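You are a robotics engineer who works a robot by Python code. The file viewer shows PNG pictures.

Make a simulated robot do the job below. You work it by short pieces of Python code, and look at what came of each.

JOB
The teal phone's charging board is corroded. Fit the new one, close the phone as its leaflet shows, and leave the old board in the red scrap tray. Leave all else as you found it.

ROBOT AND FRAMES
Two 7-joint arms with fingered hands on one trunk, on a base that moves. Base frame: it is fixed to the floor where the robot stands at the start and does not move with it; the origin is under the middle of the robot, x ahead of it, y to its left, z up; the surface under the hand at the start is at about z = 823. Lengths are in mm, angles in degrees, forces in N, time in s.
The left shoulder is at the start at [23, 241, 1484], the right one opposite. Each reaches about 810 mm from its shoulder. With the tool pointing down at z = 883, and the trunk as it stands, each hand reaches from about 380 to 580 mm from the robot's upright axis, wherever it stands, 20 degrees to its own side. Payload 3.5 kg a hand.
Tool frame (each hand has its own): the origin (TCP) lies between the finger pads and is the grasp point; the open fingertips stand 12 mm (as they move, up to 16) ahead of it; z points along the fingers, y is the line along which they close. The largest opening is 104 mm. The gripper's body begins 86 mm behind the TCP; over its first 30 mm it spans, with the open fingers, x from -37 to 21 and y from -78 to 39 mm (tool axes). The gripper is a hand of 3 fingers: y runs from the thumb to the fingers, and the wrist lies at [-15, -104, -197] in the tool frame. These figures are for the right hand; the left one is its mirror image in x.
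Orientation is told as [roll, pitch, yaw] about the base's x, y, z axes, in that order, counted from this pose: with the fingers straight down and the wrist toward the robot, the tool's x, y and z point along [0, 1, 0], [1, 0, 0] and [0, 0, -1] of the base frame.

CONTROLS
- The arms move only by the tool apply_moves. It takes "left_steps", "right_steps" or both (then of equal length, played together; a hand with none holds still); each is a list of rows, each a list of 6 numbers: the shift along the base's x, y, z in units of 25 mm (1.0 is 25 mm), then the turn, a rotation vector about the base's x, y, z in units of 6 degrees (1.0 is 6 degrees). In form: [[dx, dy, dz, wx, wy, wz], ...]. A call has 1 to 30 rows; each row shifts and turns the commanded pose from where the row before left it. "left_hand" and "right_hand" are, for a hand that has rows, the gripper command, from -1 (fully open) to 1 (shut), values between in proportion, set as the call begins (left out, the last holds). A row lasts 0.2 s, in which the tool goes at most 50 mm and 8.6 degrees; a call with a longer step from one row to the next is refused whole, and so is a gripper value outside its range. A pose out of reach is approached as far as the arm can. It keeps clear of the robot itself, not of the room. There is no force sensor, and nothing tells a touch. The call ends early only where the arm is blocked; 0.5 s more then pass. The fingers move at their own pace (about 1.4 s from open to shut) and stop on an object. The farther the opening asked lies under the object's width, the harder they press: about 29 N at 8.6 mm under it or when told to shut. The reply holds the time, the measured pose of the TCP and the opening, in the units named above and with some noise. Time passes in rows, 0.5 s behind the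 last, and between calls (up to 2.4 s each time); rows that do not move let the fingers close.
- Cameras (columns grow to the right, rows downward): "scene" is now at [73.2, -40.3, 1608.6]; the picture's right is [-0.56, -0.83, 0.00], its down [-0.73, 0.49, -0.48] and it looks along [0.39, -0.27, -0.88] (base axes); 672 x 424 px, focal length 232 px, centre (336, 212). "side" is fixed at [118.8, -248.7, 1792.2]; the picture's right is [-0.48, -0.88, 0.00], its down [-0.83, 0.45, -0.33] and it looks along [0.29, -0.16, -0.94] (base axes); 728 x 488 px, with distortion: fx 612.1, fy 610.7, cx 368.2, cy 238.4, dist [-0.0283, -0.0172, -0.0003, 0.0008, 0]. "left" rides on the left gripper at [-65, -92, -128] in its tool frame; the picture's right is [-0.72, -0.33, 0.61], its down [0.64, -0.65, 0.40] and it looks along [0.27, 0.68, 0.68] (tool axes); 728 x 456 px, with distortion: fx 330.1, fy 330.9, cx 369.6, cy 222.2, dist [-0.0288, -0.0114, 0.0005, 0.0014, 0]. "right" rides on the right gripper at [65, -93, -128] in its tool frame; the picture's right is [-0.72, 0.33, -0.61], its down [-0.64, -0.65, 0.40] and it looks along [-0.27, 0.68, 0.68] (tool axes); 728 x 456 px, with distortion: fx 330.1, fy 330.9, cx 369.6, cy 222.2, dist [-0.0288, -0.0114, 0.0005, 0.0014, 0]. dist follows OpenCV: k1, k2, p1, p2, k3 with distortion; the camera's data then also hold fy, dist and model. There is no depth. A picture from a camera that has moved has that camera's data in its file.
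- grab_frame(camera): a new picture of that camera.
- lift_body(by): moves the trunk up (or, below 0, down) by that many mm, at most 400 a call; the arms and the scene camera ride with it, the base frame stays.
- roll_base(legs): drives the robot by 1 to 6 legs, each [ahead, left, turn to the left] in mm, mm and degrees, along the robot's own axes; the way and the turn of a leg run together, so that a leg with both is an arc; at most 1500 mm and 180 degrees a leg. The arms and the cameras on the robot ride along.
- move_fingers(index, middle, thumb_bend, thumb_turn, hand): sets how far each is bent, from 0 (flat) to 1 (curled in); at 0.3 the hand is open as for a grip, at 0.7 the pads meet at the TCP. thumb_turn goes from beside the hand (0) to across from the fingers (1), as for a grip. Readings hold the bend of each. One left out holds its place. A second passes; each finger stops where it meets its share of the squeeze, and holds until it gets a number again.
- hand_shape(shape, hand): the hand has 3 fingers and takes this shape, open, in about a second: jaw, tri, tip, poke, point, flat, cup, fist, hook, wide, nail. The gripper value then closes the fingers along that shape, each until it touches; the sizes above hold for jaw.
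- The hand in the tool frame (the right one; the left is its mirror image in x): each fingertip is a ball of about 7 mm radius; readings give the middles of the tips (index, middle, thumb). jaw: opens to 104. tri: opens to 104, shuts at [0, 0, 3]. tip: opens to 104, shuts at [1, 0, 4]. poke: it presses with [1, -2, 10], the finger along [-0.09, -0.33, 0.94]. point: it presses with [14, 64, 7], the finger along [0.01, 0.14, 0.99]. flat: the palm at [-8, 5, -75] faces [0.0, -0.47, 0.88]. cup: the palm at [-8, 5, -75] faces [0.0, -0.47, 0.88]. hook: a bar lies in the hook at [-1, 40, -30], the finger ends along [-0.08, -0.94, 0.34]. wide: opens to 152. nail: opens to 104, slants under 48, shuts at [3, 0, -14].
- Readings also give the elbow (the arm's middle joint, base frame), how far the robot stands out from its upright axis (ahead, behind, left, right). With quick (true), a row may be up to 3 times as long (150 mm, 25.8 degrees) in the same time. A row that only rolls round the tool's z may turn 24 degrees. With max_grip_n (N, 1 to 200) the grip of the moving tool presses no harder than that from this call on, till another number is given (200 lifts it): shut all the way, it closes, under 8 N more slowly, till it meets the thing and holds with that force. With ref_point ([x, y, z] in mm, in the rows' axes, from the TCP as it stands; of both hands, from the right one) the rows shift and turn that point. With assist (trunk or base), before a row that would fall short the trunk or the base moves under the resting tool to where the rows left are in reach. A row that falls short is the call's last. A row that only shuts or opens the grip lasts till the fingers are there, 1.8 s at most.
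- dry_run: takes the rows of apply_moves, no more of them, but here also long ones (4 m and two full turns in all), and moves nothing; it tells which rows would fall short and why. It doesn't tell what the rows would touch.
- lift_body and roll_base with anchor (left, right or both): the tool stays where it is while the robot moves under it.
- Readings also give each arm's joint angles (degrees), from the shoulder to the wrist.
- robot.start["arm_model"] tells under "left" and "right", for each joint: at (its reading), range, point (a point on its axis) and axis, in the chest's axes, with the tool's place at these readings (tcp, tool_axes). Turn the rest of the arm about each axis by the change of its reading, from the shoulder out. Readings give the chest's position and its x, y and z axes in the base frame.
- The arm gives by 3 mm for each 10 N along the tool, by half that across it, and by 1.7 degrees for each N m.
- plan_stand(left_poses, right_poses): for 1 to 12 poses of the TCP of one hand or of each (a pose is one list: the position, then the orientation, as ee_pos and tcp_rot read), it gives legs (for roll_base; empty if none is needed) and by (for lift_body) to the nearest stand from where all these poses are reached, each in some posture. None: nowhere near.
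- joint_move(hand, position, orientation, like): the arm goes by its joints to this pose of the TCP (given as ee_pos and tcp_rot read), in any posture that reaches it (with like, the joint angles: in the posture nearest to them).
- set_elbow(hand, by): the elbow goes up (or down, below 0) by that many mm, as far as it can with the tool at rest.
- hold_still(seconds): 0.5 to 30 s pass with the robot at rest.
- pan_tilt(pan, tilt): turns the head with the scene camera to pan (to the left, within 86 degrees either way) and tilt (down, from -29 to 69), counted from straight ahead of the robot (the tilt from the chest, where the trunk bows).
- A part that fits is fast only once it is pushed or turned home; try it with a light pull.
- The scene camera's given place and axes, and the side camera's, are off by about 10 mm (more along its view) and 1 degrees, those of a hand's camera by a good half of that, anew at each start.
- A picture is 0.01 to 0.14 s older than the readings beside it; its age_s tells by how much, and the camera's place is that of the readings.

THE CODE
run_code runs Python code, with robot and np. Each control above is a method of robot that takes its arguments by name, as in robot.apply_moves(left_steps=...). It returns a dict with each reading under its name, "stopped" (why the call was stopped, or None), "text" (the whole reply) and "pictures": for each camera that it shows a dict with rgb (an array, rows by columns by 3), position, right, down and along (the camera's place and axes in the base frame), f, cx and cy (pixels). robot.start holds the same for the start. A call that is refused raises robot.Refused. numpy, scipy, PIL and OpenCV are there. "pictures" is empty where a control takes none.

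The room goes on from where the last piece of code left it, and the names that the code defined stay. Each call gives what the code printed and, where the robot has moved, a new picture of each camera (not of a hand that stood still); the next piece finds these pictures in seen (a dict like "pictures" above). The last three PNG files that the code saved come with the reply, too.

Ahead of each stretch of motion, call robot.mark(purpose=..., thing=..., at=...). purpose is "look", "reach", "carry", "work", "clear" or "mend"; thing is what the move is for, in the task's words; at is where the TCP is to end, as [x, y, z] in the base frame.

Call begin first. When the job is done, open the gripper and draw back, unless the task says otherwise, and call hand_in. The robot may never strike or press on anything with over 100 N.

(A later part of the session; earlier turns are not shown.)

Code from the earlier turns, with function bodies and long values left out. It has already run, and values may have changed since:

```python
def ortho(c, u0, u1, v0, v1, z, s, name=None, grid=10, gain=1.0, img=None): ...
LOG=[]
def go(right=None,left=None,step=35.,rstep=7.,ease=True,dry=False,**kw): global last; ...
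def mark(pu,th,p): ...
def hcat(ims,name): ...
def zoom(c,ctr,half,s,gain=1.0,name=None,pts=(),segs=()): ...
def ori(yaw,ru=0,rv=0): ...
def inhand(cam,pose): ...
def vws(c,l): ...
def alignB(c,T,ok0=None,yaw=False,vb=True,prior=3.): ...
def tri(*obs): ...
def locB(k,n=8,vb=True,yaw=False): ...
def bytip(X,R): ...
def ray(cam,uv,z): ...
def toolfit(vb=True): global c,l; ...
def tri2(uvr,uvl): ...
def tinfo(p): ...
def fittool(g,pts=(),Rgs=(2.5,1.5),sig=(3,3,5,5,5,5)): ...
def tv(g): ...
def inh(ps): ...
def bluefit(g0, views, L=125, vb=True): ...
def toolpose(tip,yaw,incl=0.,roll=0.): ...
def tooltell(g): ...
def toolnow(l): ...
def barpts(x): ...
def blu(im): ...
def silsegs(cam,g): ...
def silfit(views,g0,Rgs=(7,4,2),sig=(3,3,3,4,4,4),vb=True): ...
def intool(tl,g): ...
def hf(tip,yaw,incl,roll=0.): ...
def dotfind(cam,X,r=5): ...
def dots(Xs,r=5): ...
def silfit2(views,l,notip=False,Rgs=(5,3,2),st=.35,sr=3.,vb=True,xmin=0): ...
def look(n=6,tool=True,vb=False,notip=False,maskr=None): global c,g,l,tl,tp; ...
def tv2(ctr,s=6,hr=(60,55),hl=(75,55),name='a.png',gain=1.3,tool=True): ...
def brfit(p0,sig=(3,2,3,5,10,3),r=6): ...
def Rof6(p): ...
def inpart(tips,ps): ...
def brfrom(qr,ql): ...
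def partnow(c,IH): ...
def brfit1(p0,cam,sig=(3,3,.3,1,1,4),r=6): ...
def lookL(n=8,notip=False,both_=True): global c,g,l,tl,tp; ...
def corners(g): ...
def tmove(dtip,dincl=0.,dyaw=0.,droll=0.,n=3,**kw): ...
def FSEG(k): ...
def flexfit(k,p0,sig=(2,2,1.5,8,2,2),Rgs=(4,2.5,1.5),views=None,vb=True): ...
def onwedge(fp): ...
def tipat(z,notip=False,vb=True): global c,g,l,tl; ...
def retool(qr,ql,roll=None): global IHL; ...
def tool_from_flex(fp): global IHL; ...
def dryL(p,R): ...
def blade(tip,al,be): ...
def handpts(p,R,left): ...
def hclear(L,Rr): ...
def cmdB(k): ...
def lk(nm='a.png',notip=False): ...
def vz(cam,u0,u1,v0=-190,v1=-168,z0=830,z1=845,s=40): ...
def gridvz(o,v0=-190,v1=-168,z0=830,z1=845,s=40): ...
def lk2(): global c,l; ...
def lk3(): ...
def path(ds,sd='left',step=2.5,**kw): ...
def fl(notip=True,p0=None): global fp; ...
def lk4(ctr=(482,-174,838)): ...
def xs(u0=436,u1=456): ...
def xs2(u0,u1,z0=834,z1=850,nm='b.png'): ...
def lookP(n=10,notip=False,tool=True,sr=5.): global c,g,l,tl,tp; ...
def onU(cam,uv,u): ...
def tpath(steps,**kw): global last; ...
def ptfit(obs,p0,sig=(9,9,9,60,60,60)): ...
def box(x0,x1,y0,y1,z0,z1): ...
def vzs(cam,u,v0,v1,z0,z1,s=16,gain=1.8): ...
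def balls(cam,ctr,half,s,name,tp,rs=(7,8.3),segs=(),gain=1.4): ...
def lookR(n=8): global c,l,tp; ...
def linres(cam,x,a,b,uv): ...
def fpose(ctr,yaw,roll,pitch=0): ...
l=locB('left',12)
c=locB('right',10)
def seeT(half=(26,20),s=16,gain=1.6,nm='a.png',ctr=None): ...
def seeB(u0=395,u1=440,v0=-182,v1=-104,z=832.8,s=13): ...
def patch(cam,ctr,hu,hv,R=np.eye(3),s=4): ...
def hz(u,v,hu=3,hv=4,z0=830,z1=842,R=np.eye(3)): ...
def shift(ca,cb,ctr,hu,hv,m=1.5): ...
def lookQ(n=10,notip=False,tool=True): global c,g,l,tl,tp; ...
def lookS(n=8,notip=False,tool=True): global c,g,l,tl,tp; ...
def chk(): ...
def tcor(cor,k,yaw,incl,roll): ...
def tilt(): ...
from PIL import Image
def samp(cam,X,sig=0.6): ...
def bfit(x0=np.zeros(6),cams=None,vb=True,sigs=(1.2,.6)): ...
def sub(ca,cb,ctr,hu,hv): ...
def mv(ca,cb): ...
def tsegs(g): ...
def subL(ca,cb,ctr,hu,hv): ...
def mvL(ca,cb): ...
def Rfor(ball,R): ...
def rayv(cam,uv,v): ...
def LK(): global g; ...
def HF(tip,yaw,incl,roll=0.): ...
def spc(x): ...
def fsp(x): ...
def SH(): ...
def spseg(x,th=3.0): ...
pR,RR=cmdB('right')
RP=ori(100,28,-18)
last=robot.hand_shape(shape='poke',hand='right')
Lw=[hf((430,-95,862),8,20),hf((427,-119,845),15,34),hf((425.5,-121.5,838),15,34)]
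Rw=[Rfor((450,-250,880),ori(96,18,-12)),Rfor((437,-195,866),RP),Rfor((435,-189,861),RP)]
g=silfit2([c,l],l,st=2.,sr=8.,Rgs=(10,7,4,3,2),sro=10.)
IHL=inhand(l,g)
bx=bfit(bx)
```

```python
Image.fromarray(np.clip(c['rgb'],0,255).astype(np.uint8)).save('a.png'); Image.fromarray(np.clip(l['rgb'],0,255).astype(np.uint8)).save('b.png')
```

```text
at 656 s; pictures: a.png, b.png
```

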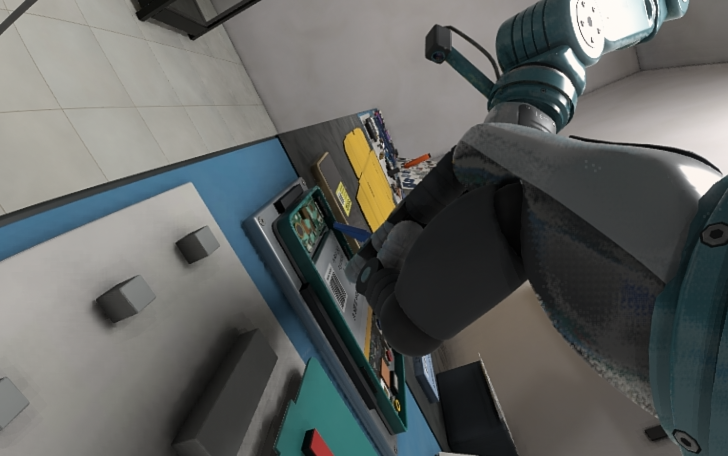

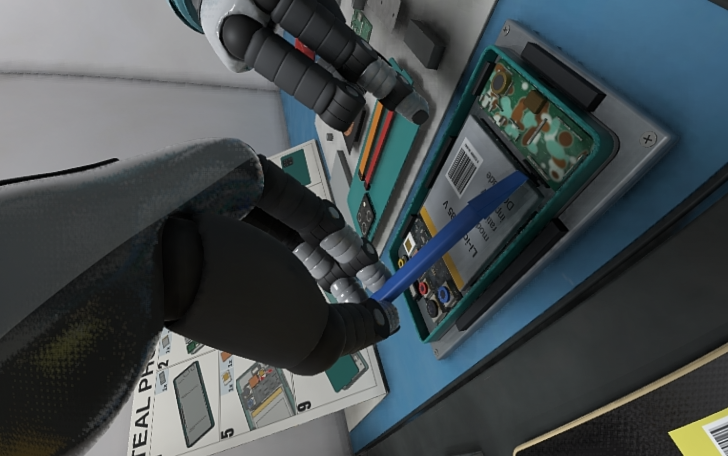

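```python
mark('work','old charging board',(487,-116,888))
tpath([((-0.6,-0.5,-5.0),5,-6,1.5,4)]); LK()
zoom(l,(421,-121,834),(45,35),14,gain=1.3,segs=tsegs(g),name='a.png');
```

```text
left t 657.2 bench [ 488.68 -115.89  895.5 ] [ 41.8   -2.3  -89.48] w 3.6 tips [[-5.6, 7.2, 4.3], [11.1, 7.5, 3.1], [0.2, -11.0, 3.2]] bend [0.7, 0.7, 0.67, 1.0] stop None []
R [ 436.27 -188.5   865.27] idx [ 435.69 -186.12  862.19] th [ 419.2  -210.37  896.54] | L [ 487.86 -115.69  895.92] -cmd [0.44 0.09 0.84] model [ 423.82 -120.57  835.62]
sil n [16, 60] med 0.20 x [ 0.58  0.86 -0.92  2.1  -0.47 -0.46] tool tip [ 423.47 -120.81  835.13] yaw 5.4 incl 37.8 roll 0.3
[[423.8, -124.3, 835.1], [423.1, -117.3, 835.1]] inhand [-88.64   2.07   2.53]
bg [0.73 0.57] {'far': [-0.11, 0.13], 'mid': [-0.06, 0.34], 'near': [-0.12, 0.13], 'spk': [-0.03, 0.43], 'mot': [-0.1, 0.15]}
origin (483, 132) s 14;
at 657 s; pictures: scene, left, side, a.png
```

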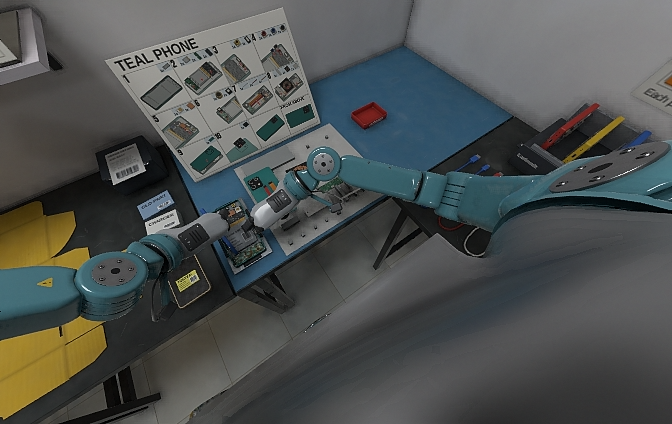

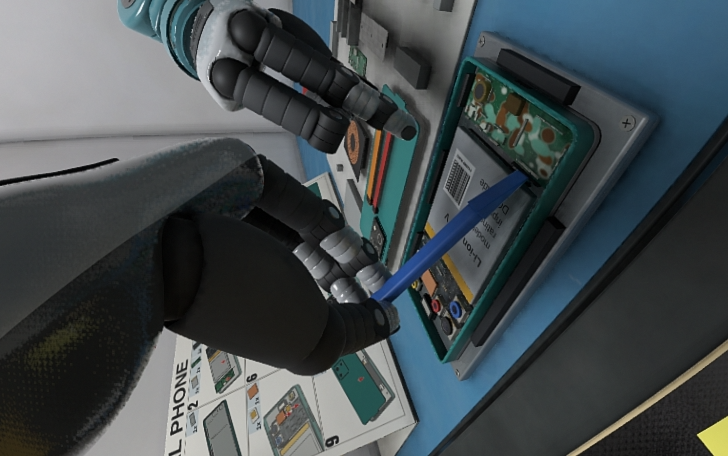

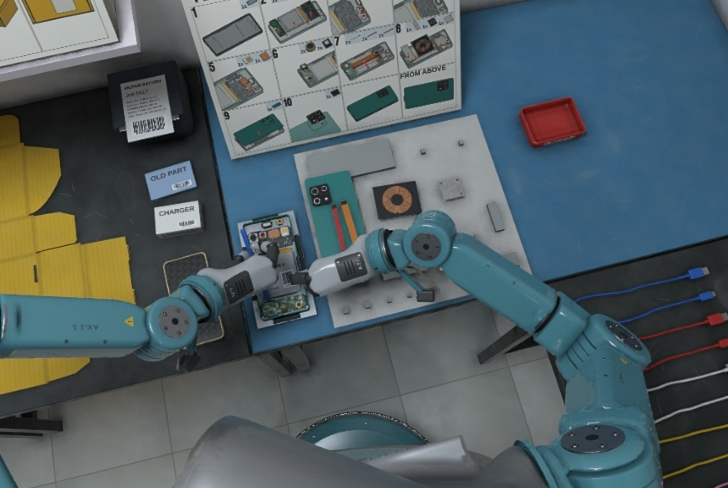

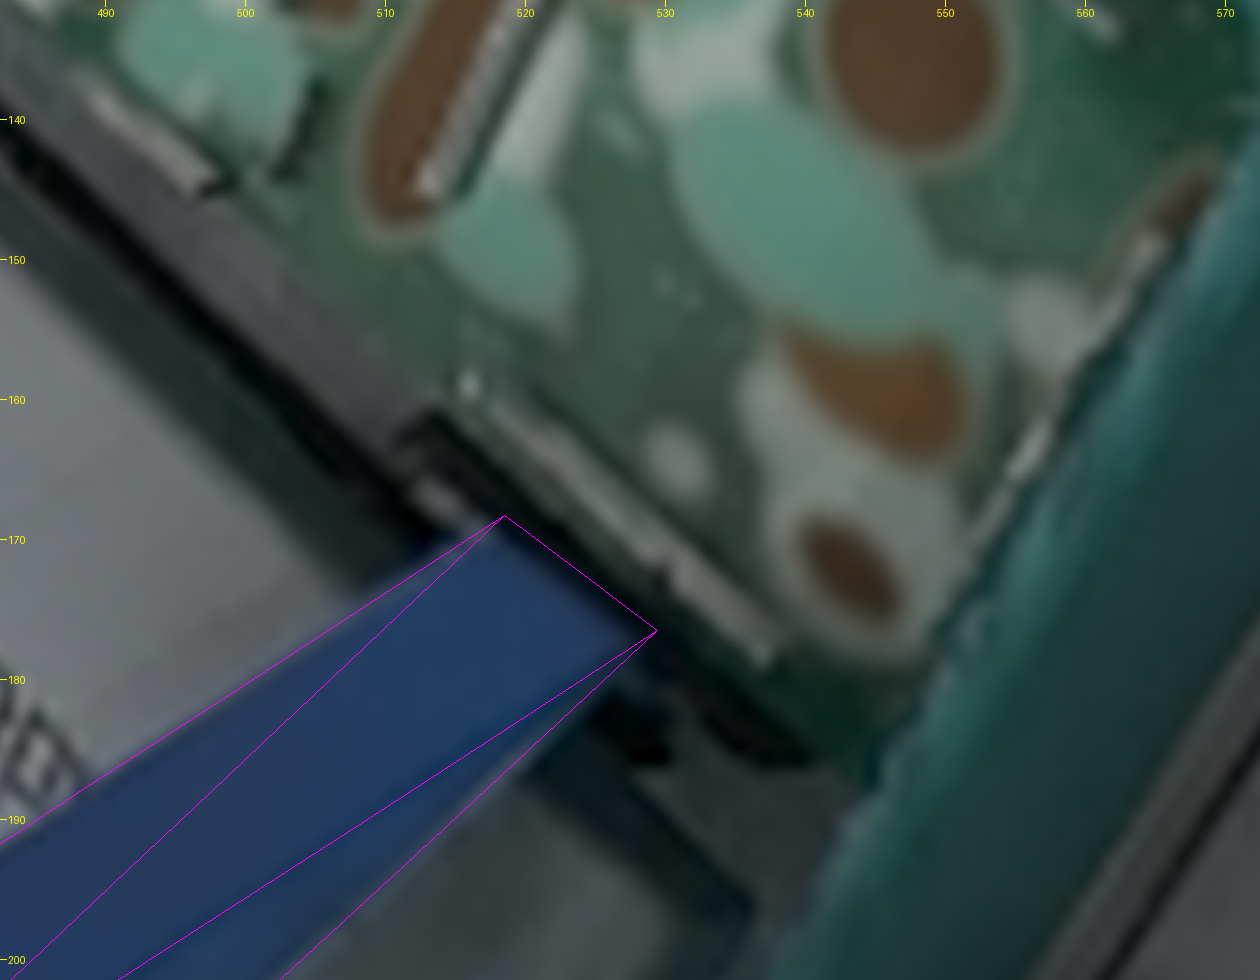

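```python
IHL=inhand(l,g); IH0=IHL
path([(-0.5,0,-2.9)],step=1.5); LK()
zoom(l,(421,-121,834),(45,35),14,gain=1.3,segs=tsegs(g),name='a.png'); bx=bfit(bx)
```

```text
left t 658.1 bench [ 488.19 -117.16  893.8 ] [ 42.    -2.5  -89.28] w 3.8 tips [[-6.2, 7.1, 4.0], [11.1, 7.5, 3.1], [-1.6, -10.7, 3.2]] bend [0.69, 0.7, 0.67, 1.0] stop None []
R [ 436.62 -188.31  864.99] idx [ 436.03 -185.93  861.91] th [ 419.53 -210.19  896.25] | L [ 487.91 -116.09  894.37] -cmd [ 0.99 -0.32  2.19] model [ 423.56 -121.24  833.53]
sil n [22, 60] med 0.19 x [-0.89 -0.56  0.64 -0.08  0.85  3.13] tool tip [ 425.3  -125.73  833.62] yaw 9.4 incl 38.6 roll 2.2
[[425.8, -129.2, 833.8], [424.8, -122.2, 833.5]] inhand [-87.44   6.57   3.72]
bg [-0.13  0.85] {'far': [-0.06, 0.21], 'mid': [-0.16, 0.31], 'near': [-0.17, 0.1], 'spk': [-0.14, 0.55], 'mot': [-0.11, 0.19]}
origin (481, 133) s 14; board d [0.25 0.07 0.02] yaw,roll,pitch [-0.8 -0.7 -1.5] rms 0.46
corners NL,FL,FR,NR [[400.2, -108.1, 832.0], [424.2, -108.4, 832.6], [423.2, -178.4, 833.5], [399.2, -178.1, 832.8]] far edge mid [[ 423.8 -137.4  833. ]]
at 658 s; pictures: scene, side, a.png
```

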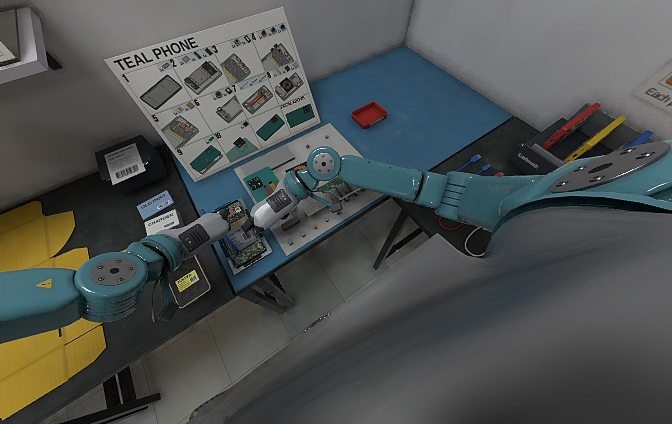

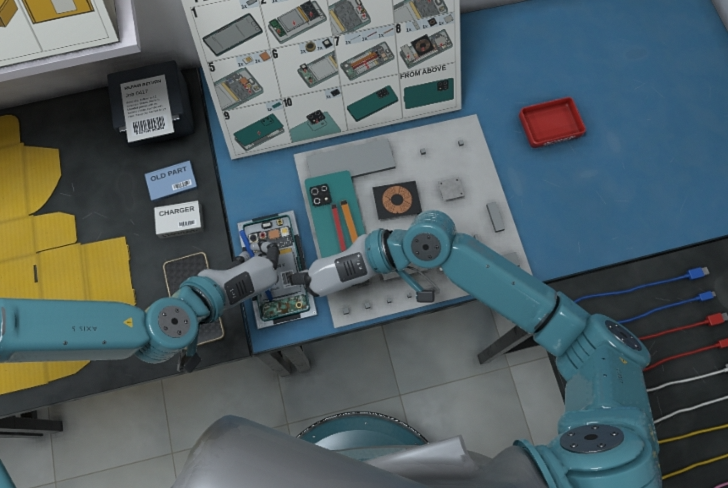

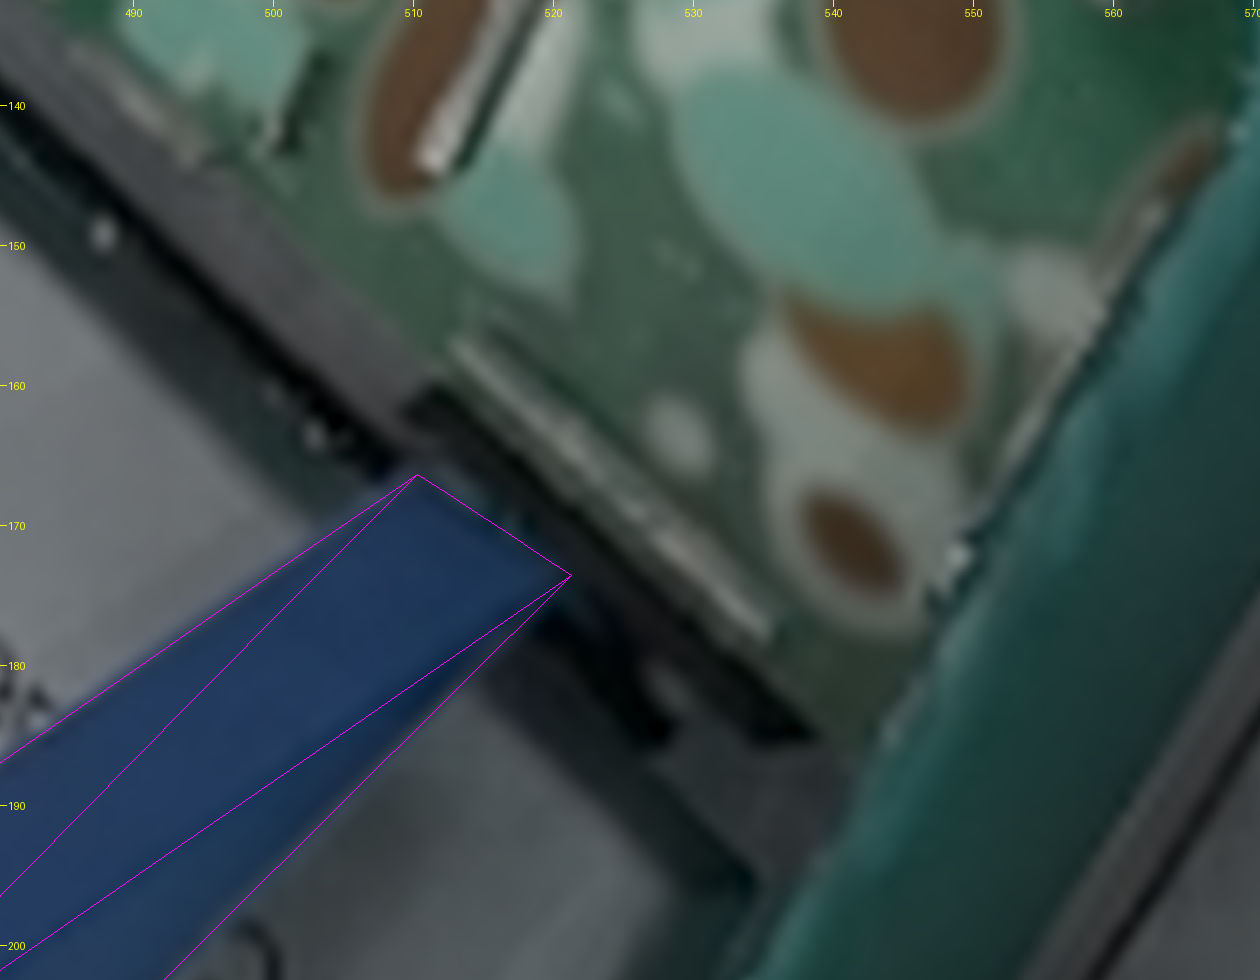

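```python
path([(-0.8,1.5,1.0),(-1.1,1.5,0),(-0.3,0,-1.0)],step=1.5); LK()
zoom(l,(421,-121,834),(45,35),14,gain=1.3,segs=tsegs(g),name='a.png'); bx=bfit(bx)
```

```text
left t 659.2 bench [ 487.36 -115.2   893.8 ] [ 42.    -2.5  -89.28] w 4.2 tips [[-6.5, 6.7, 3.8], [11.4, 5.8, 3.1], [0.3, -10.4, 2.4]] bend [0.69, 0.7, 0.67, 1.0] stop None []
R [ 436.81 -188.54  865.12] idx [ 436.22 -186.16  862.04] th [ 419.71 -210.43  896.37] | L [ 487.42 -114.17  893.62] -cmd [ 2.7  -1.4   1.44] model [ 423.14 -119.46  832.72]
sil n [18, 59] med 0.18 x [-1.52 -0.64  0.39 -0.93  0.3   4.25] tool tip [ 425.23 -125.63  833.74] yaw 10.9 incl 38.1 roll 2.3
[[425.8, -129.1, 833.9], [424.7, -122.1, 833.6]] inhand [-86.62   8.29   3.31]
bg [-0.37  0.77] {'far': [-0.05, 0.23], 'mid': [-0.1, 0.23], 'near': [-0.13, 0.16], 'spk': [-0.17, 0.27], 'mot': [-0.07, 0.17]}
origin (476, 131) s 14; board d [0.23 0.06 0.03] yaw,roll,pitch [-0.8 -0.7 -1.5] rms 0.45
corners NL,FL,FR,NR [[400.2, -108.1, 832.0], [424.2, -108.4, 832.6], [423.2, -178.4, 833.5], [399.2, -178.1, 832.8]] far edge mid [[ 423.8 -137.4  833. ]]
at 659 s; pictures: scene, side, a.png
```

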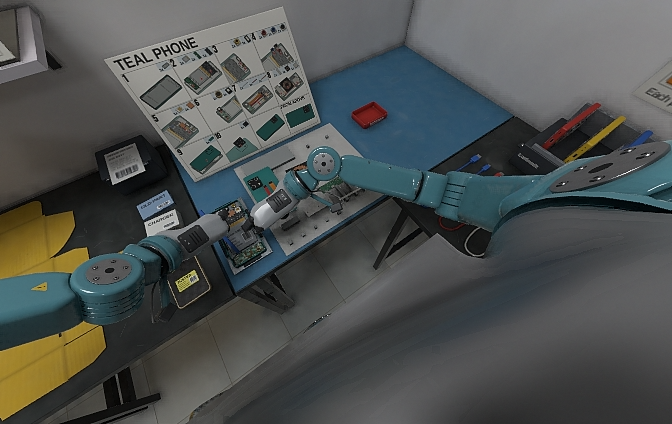

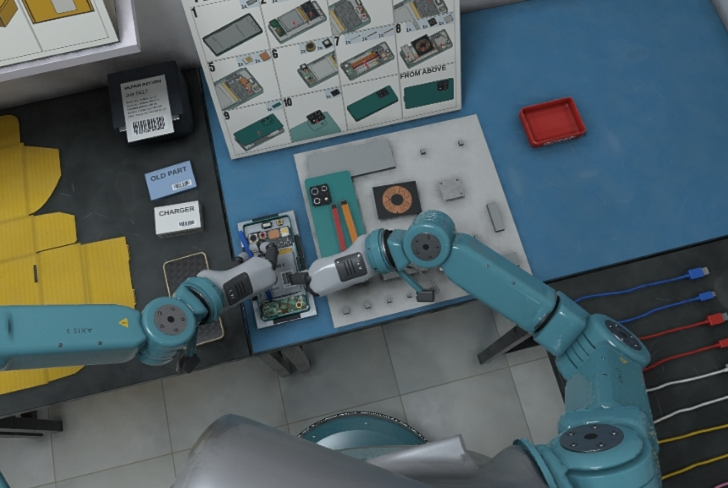

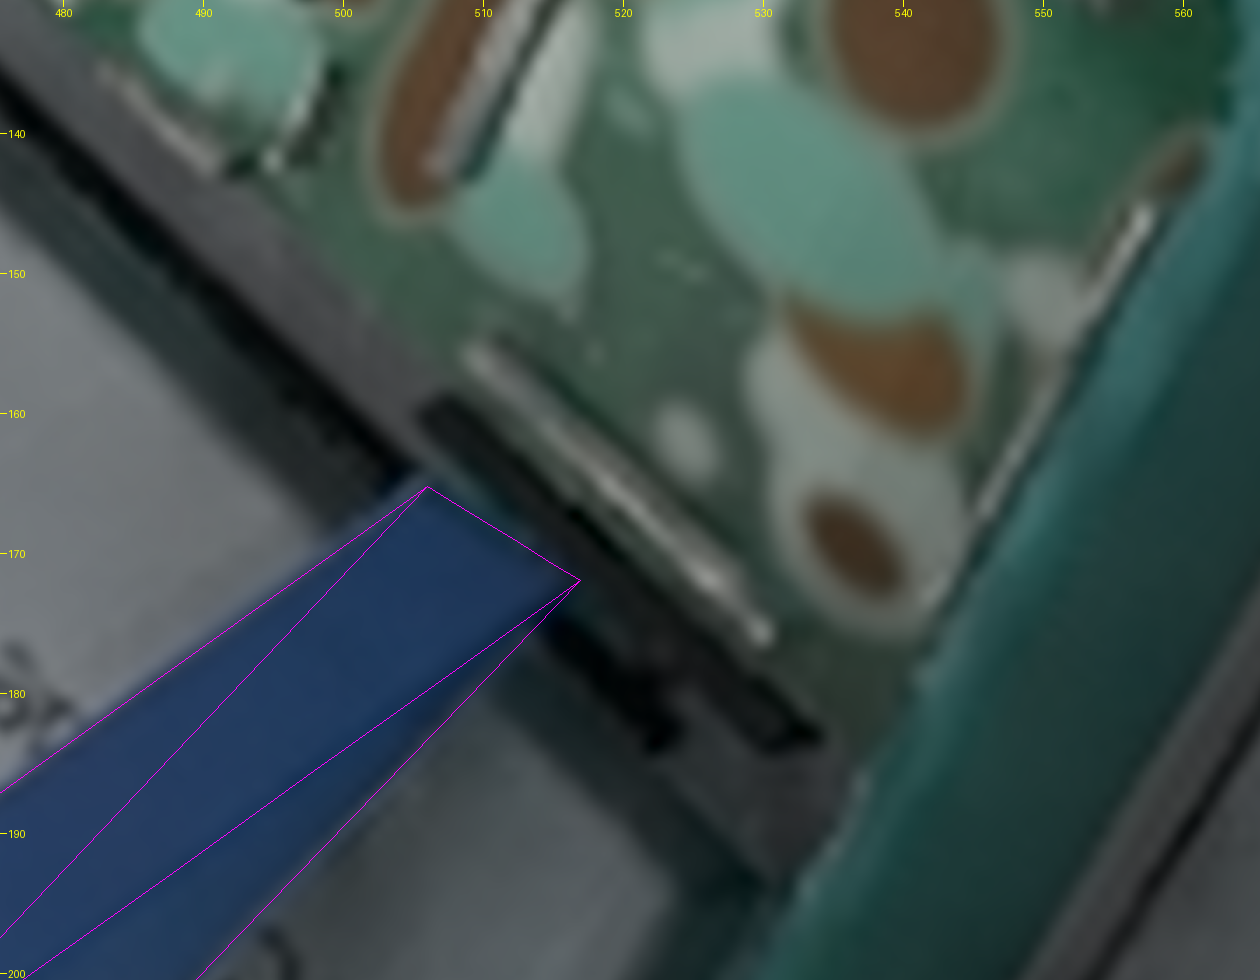

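```python
path([(1.2,0,2.2),(0,0,1.0),(-0.6,0,0)],step=1.5); LK()
zoom(l,(421,-121,834),(45,35),14,gain=1.3,segs=tsegs(g),name='a.png'); zoom(c,(421,-121,834),(30,24),20,gain=1.5,segs=tsegs(g),name='b.png');
```

```text
left t 660.1 bench [ 487.11 -114.65  895.5 ] [ 41.8   -2.4  -89.48] w 4.2 tips [[-6.5, 6.7, 3.8], [11.4, 5.8, 3.1], [0.3, -10.4, 2.4]] bend [0.69, 0.7, 0.67, 1.0] stop None []
R [ 436.73 -188.39  864.97] idx [ 436.15 -186.01  861.88] th [ 419.63 -210.28  896.21] | L [ 486.3  -114.15  895.89] -cmd [ 0.98 -1.37  0.51] model [ 421.84 -119.41  835.18]
sil n [21, 60] med 0.15 x [-0.82 -0.74  0.81  0.06  2.34  4.33] tool tip [ 425.32 -125.57  833.62] yaw 11.2 incl 39.9 roll 3.2
[[425.8, -129.1, 833.8], [424.8, -122.1, 833.4]] inhand [-87.3    8.19   6.16]
bg [-0.25  1.03] {'far': [-0.07, 0.28], 'mid': [-0.11, 0.32], 'near': [-0.16, 0.1], 'spk': [-0.21, 0.58], 'mot': [-0.1, 0.16]}
origin (480, 133) s 14; origin (292, 200) s 20;
at 660 s; pictures: scene, side, a.png, b.png
```

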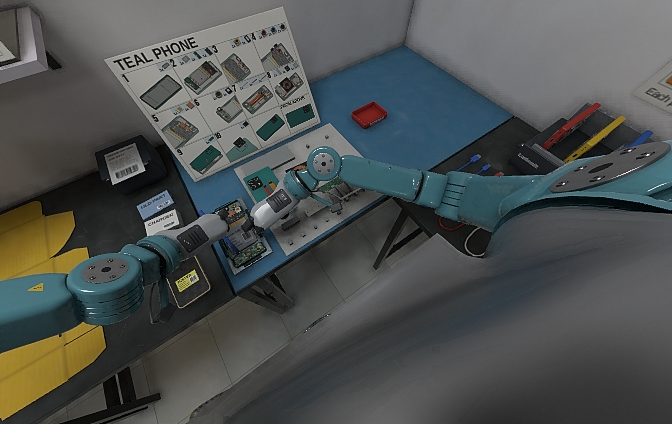

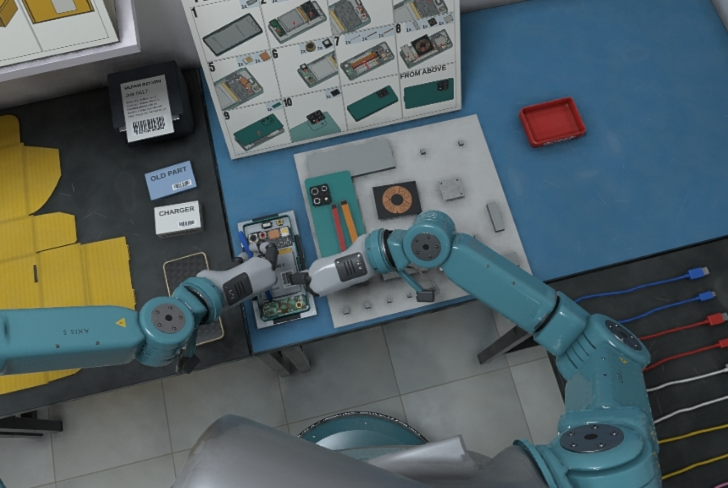

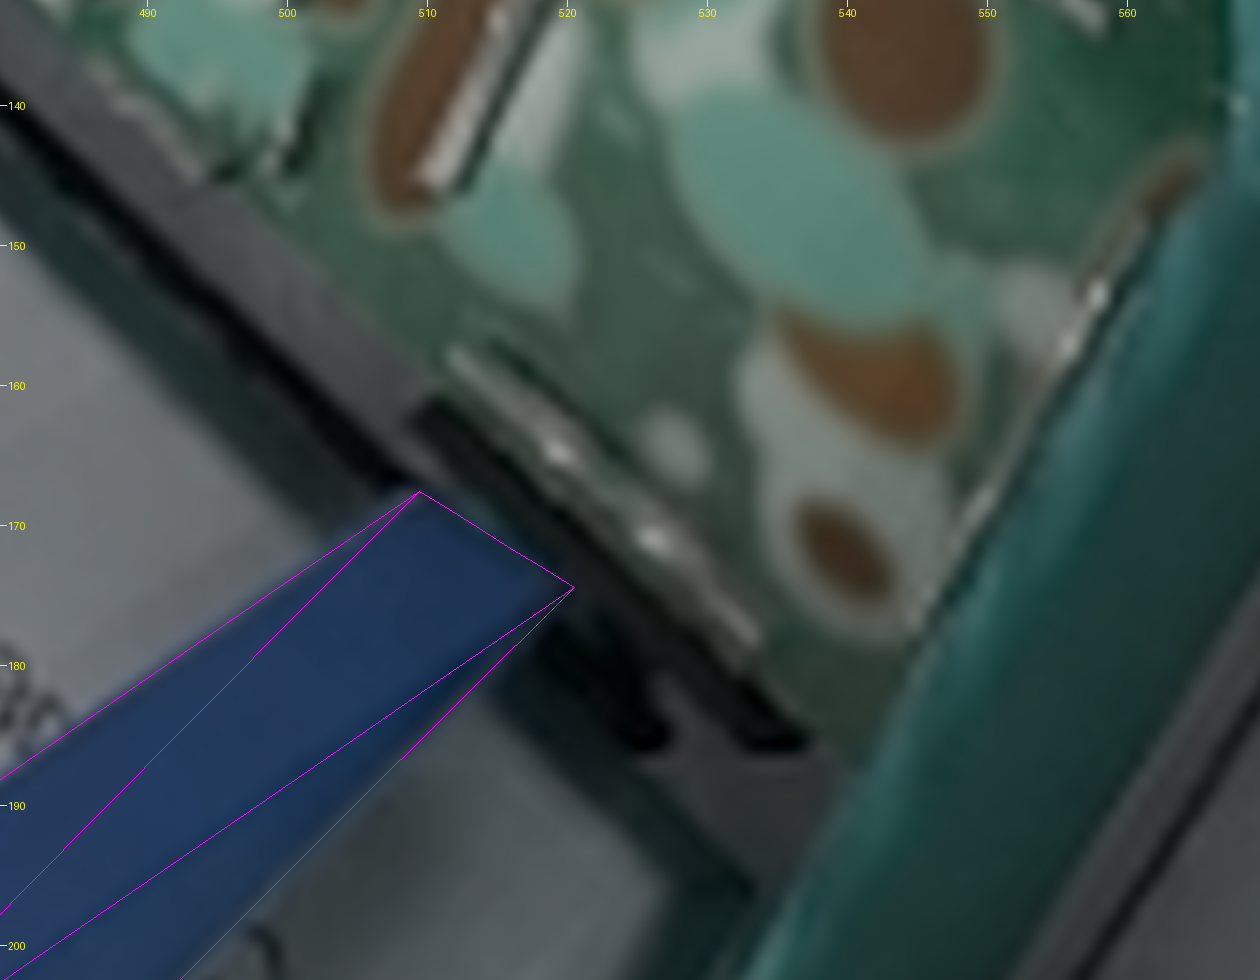

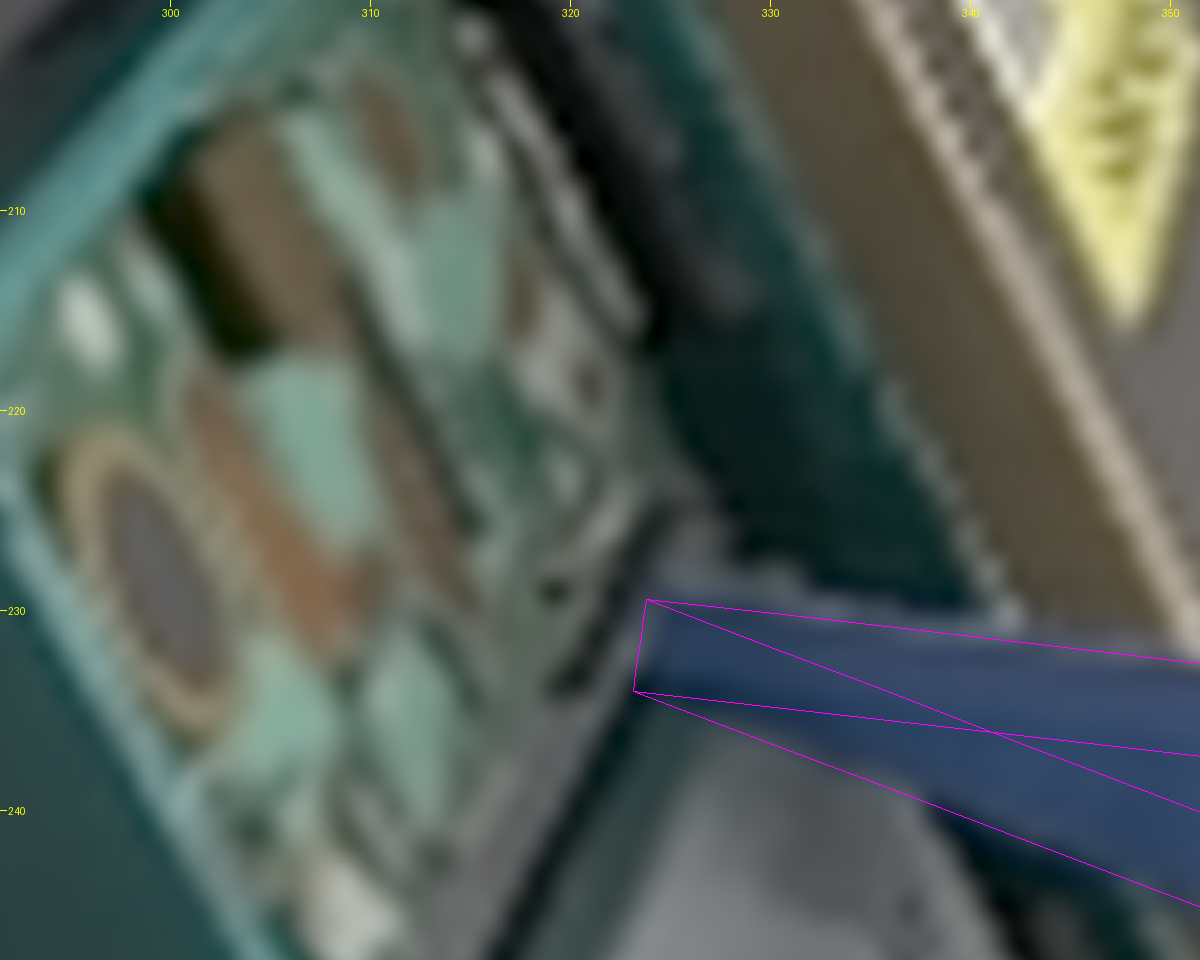

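```python
path([(2.0,0,1.9)],step=1.5); LK()
zoom(l,(421,-121,834),(45,35),14,gain=1.3,segs=tsegs(g),name='a.png');
```

```text
left t 660.8 bench [ 489.27 -113.04  896.8 ] [ 41.8   -2.4  -89.48] w 4.3 tips [[-6.5, 6.7, 3.8], [12.2, 7.0, 2.8], [0.3, -10.4, 2.4]] bend [0.7, 0.7, 0.66, 1.0] stop None []
R [ 436.61 -188.37  865.05] idx [ 436.03 -185.99  861.97] th [ 419.52 -210.26  896.3 ] | L [ 488.93 -113.35  897.67] -cmd [ 1.61 -0.57  0.39] model [ 424.51 -118.52  836.91]
sil n [20, 60] med 0.22 x [-0.58 -0.85  1.21 -0.96  2.24  1.66] tool tip [ 426.87 -120.14  835.44] yaw 7.6 incl 40.0 roll 0.6
[[427.3, -123.7, 835.5], [426.4, -116.6, 835.4]] inhand [-87.92   3.65   5.24]
bg [-0.1   0.89] {'far': [-0.09, 0.15], 'mid': [-0.17, 0.28], 'near': [-0.18, 0.09], 'spk': [-0.12, 0.44], 'mot': [-0.12, 0.05]}
origin (484, 127) s 14;
at 661 s; pictures: scene, side, a.png
```

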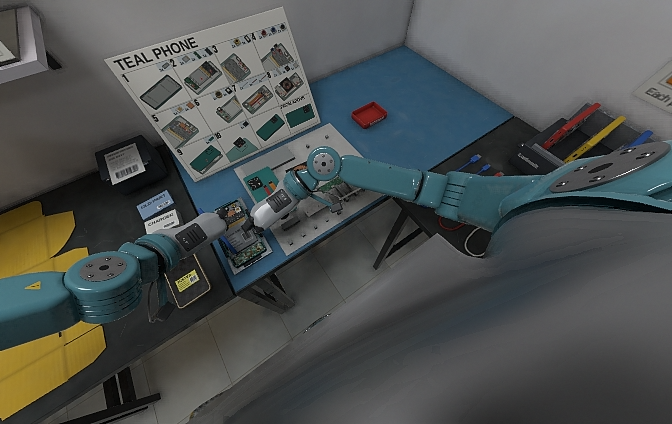

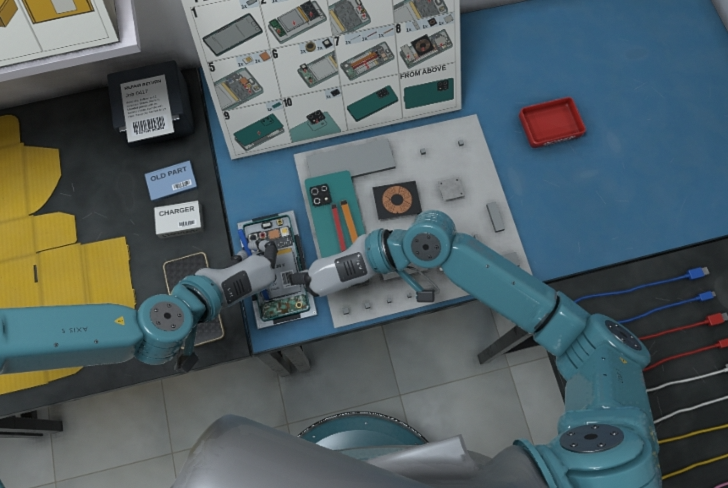

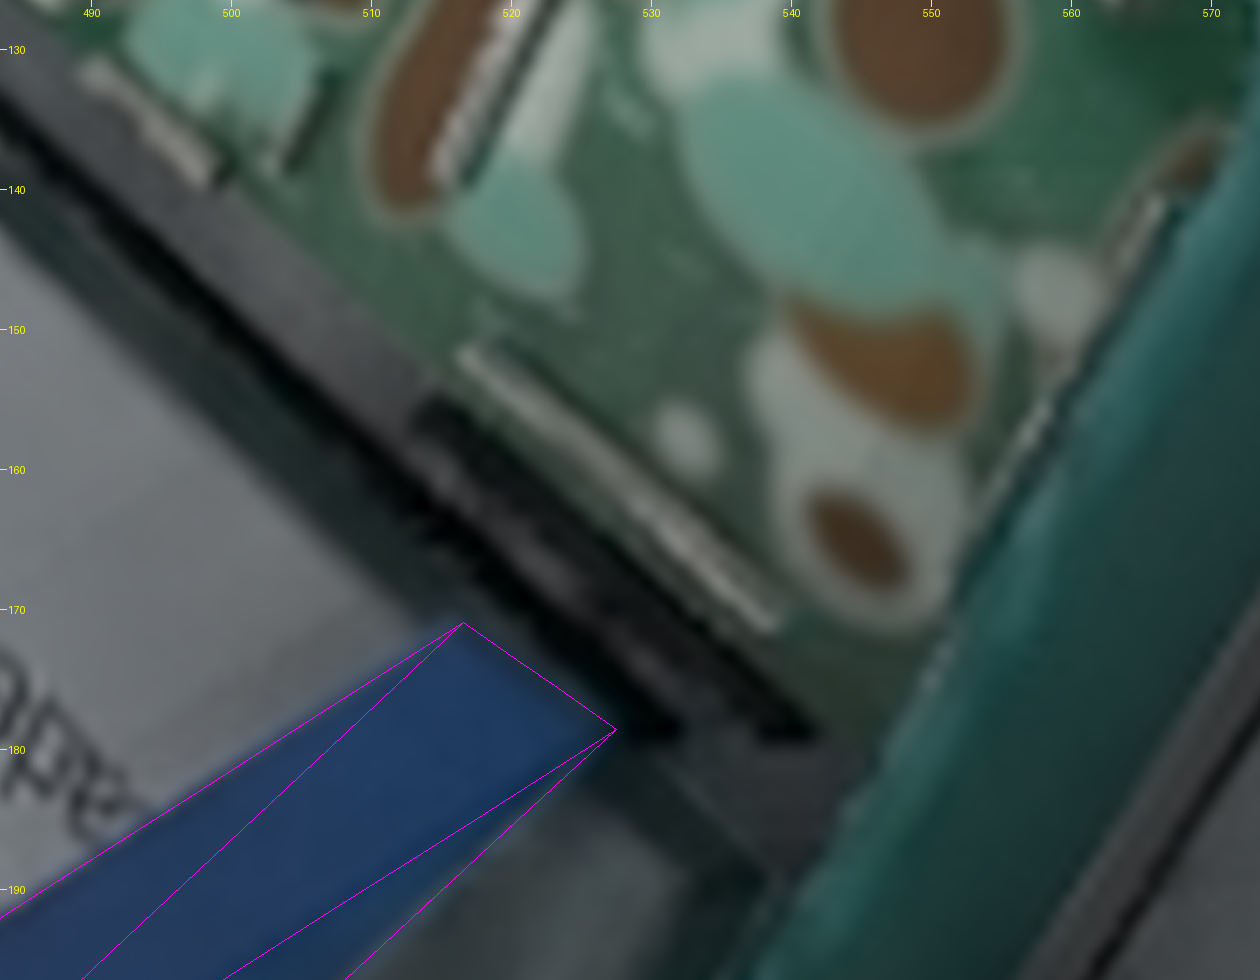

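```python
path([(-1.2,-0.3,0.4),(-1.5,-0.3,-0.1)],step=1.5); LK()
zoom(l,(421,-121,834),(45,35),14,gain=1.3,segs=tsegs(g),name='a.png');
```

```text
left t 661.5 bench [ 485.63 -114.11  896.6 ] [ 41.8   -2.4  -89.58] w 4.3 tips [[-6.5, 6.7, 3.8], [12.2, 7.0, 2.8], [0.3, -10.4, 2.4]] bend [0.7, 0.7, 0.66, 1.0] stop None []
R [ 436.61 -188.45  865.09] idx [ 436.02 -186.07  862.  ] th [ 419.52 -210.34  896.33] | L [ 485.67 -114.78  897.71] -cmd [ 1.05 -1.41  0.13] model [ 421.26 -119.98  836.94]
sil n [17, 59] med 0.20 x [-0.57 -0.52  0.84 -2.01  1.87  1.37] tool tip [ 423.4  -121.38  835.6 ] yaw 7.2 incl 39.7 roll -0.3
[[423.9, -124.9, 835.6], [422.9, -117.9, 835.6]] inhand [-87.98   3.43   4.99]
bg [-0.11  0.92] {'far': [-0.08, 0.12], 'mid': [-0.16, 0.25], 'near': [-0.19, 0.05], 'spk': [-0.08, 0.48], 'mot': [-0.13, 0.19]}
origin (483, 135) s 14;
at 662 s; pictures: scene, left, side, a.png
```

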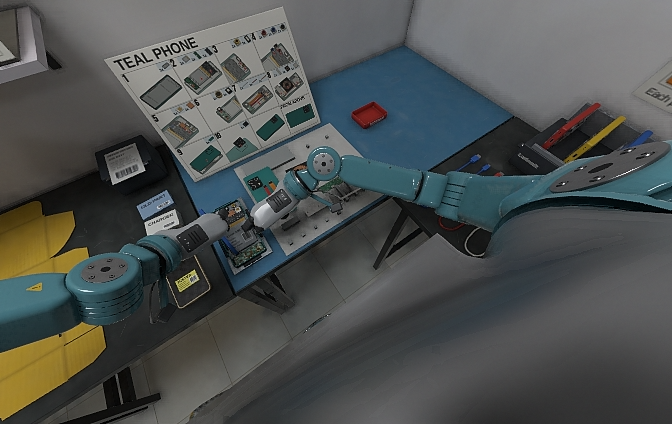

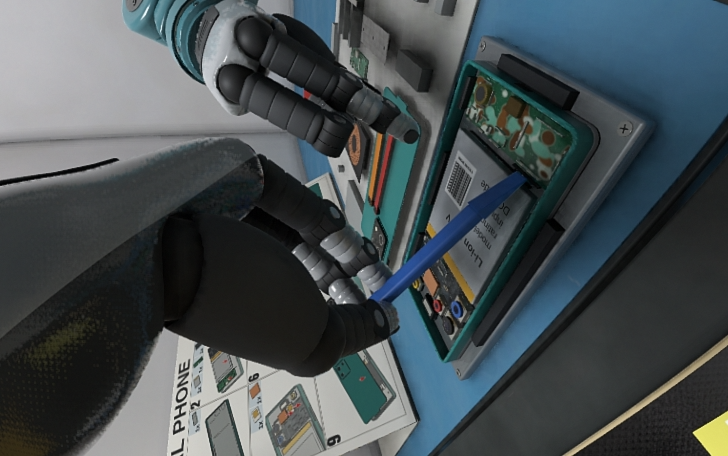

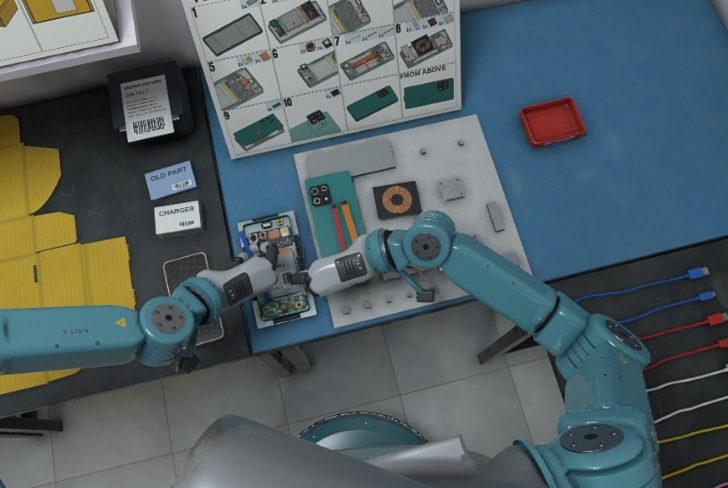

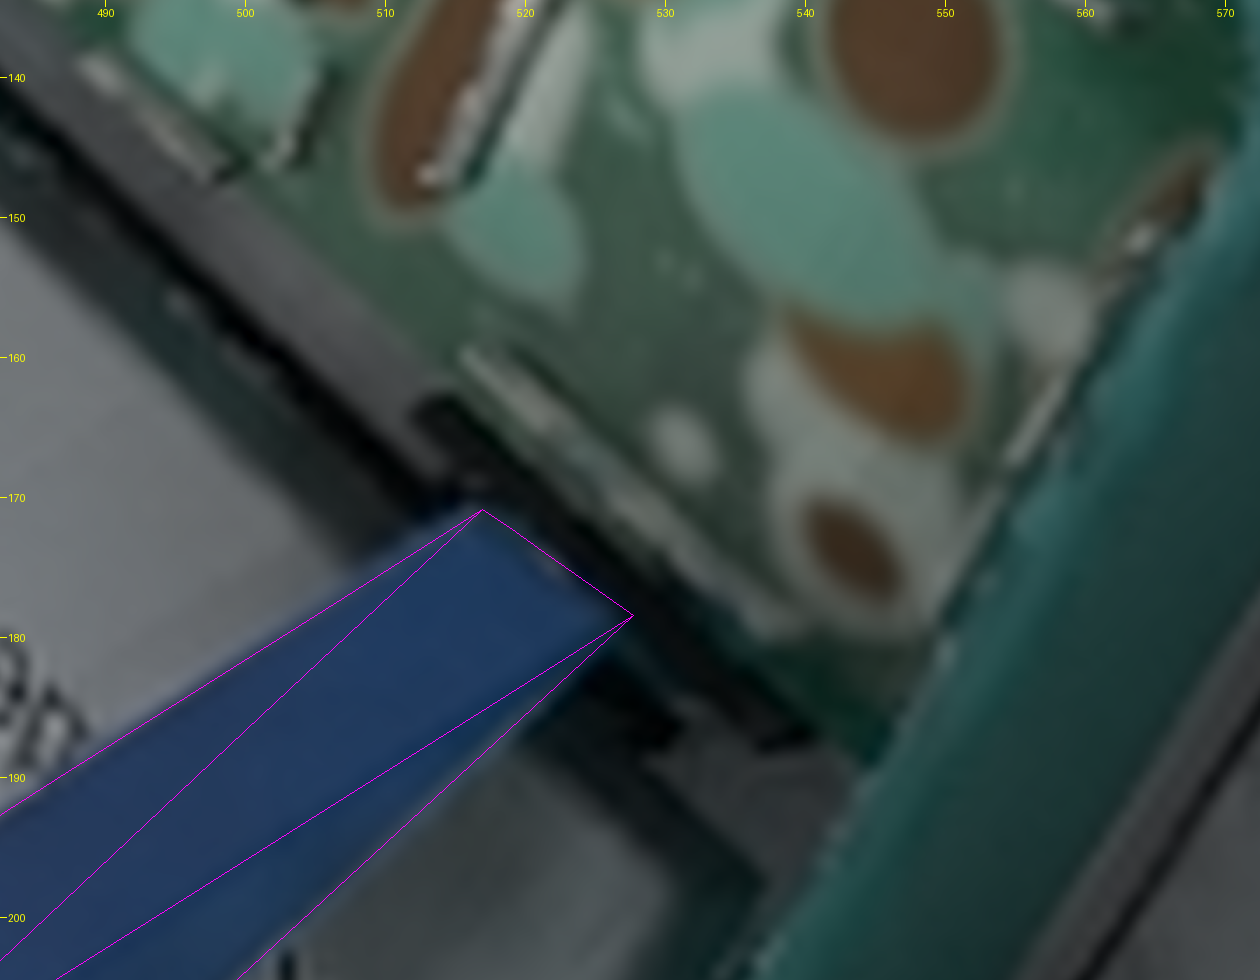

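```python
path([(-0.7,0,-3.2)],step=1.1); LK()
zoom(l,(421,-121,834),(45,35),14,gain=1.3,segs=tsegs(g),name='a.png');zoom(c,(421,-121,834),(30,24),20,gain=1.5,segs=tsegs(g),name='b.png');
```

```text
left t 662.3 bench [ 484.66 -114.37  894.2 ] [ 41.8   -2.4  -89.58] w 4.3 tips [[-6.5, 6.7, 3.8], [12.2, 7.0, 2.8], [0.3, -10.4, 2.4]] bend [0.7, 0.7, 0.66, 1.0] stop None []
R [ 436.63 -188.51  865.03] idx [ 436.05 -186.13  861.94] th [ 419.54 -210.4   896.27] | L [ 485.45 -114.47  895.02] -cmd [ 1.53 -1.1   0.65] model [ 421.07 -119.66  834.22]
sil n [18, 60] med 0.22 x [-0.53 -0.11  0.28 -2.62  1.49  1.17] tool tip [ 423.11 -121.1   832.88] yaw 6.9 incl 39.3 roll -1.0
[[423.6, -124.6, 832.8], [422.6, -117.6, 832.9]] inhand [-88.06   3.48   4.92]
bg [-0.08  1.06] {'far': [-0.11, 0.13], 'mid': [-0.18, 0.31], 'near': [-0.25, 0.08], 'spk': [-0.18, 0.59], 'mot': [-0.17, 0.11]}
origin (477, 135) s 14; origin (292, 200) s 20;
at 662 s; pictures: scene, side, a.png, b.png
```

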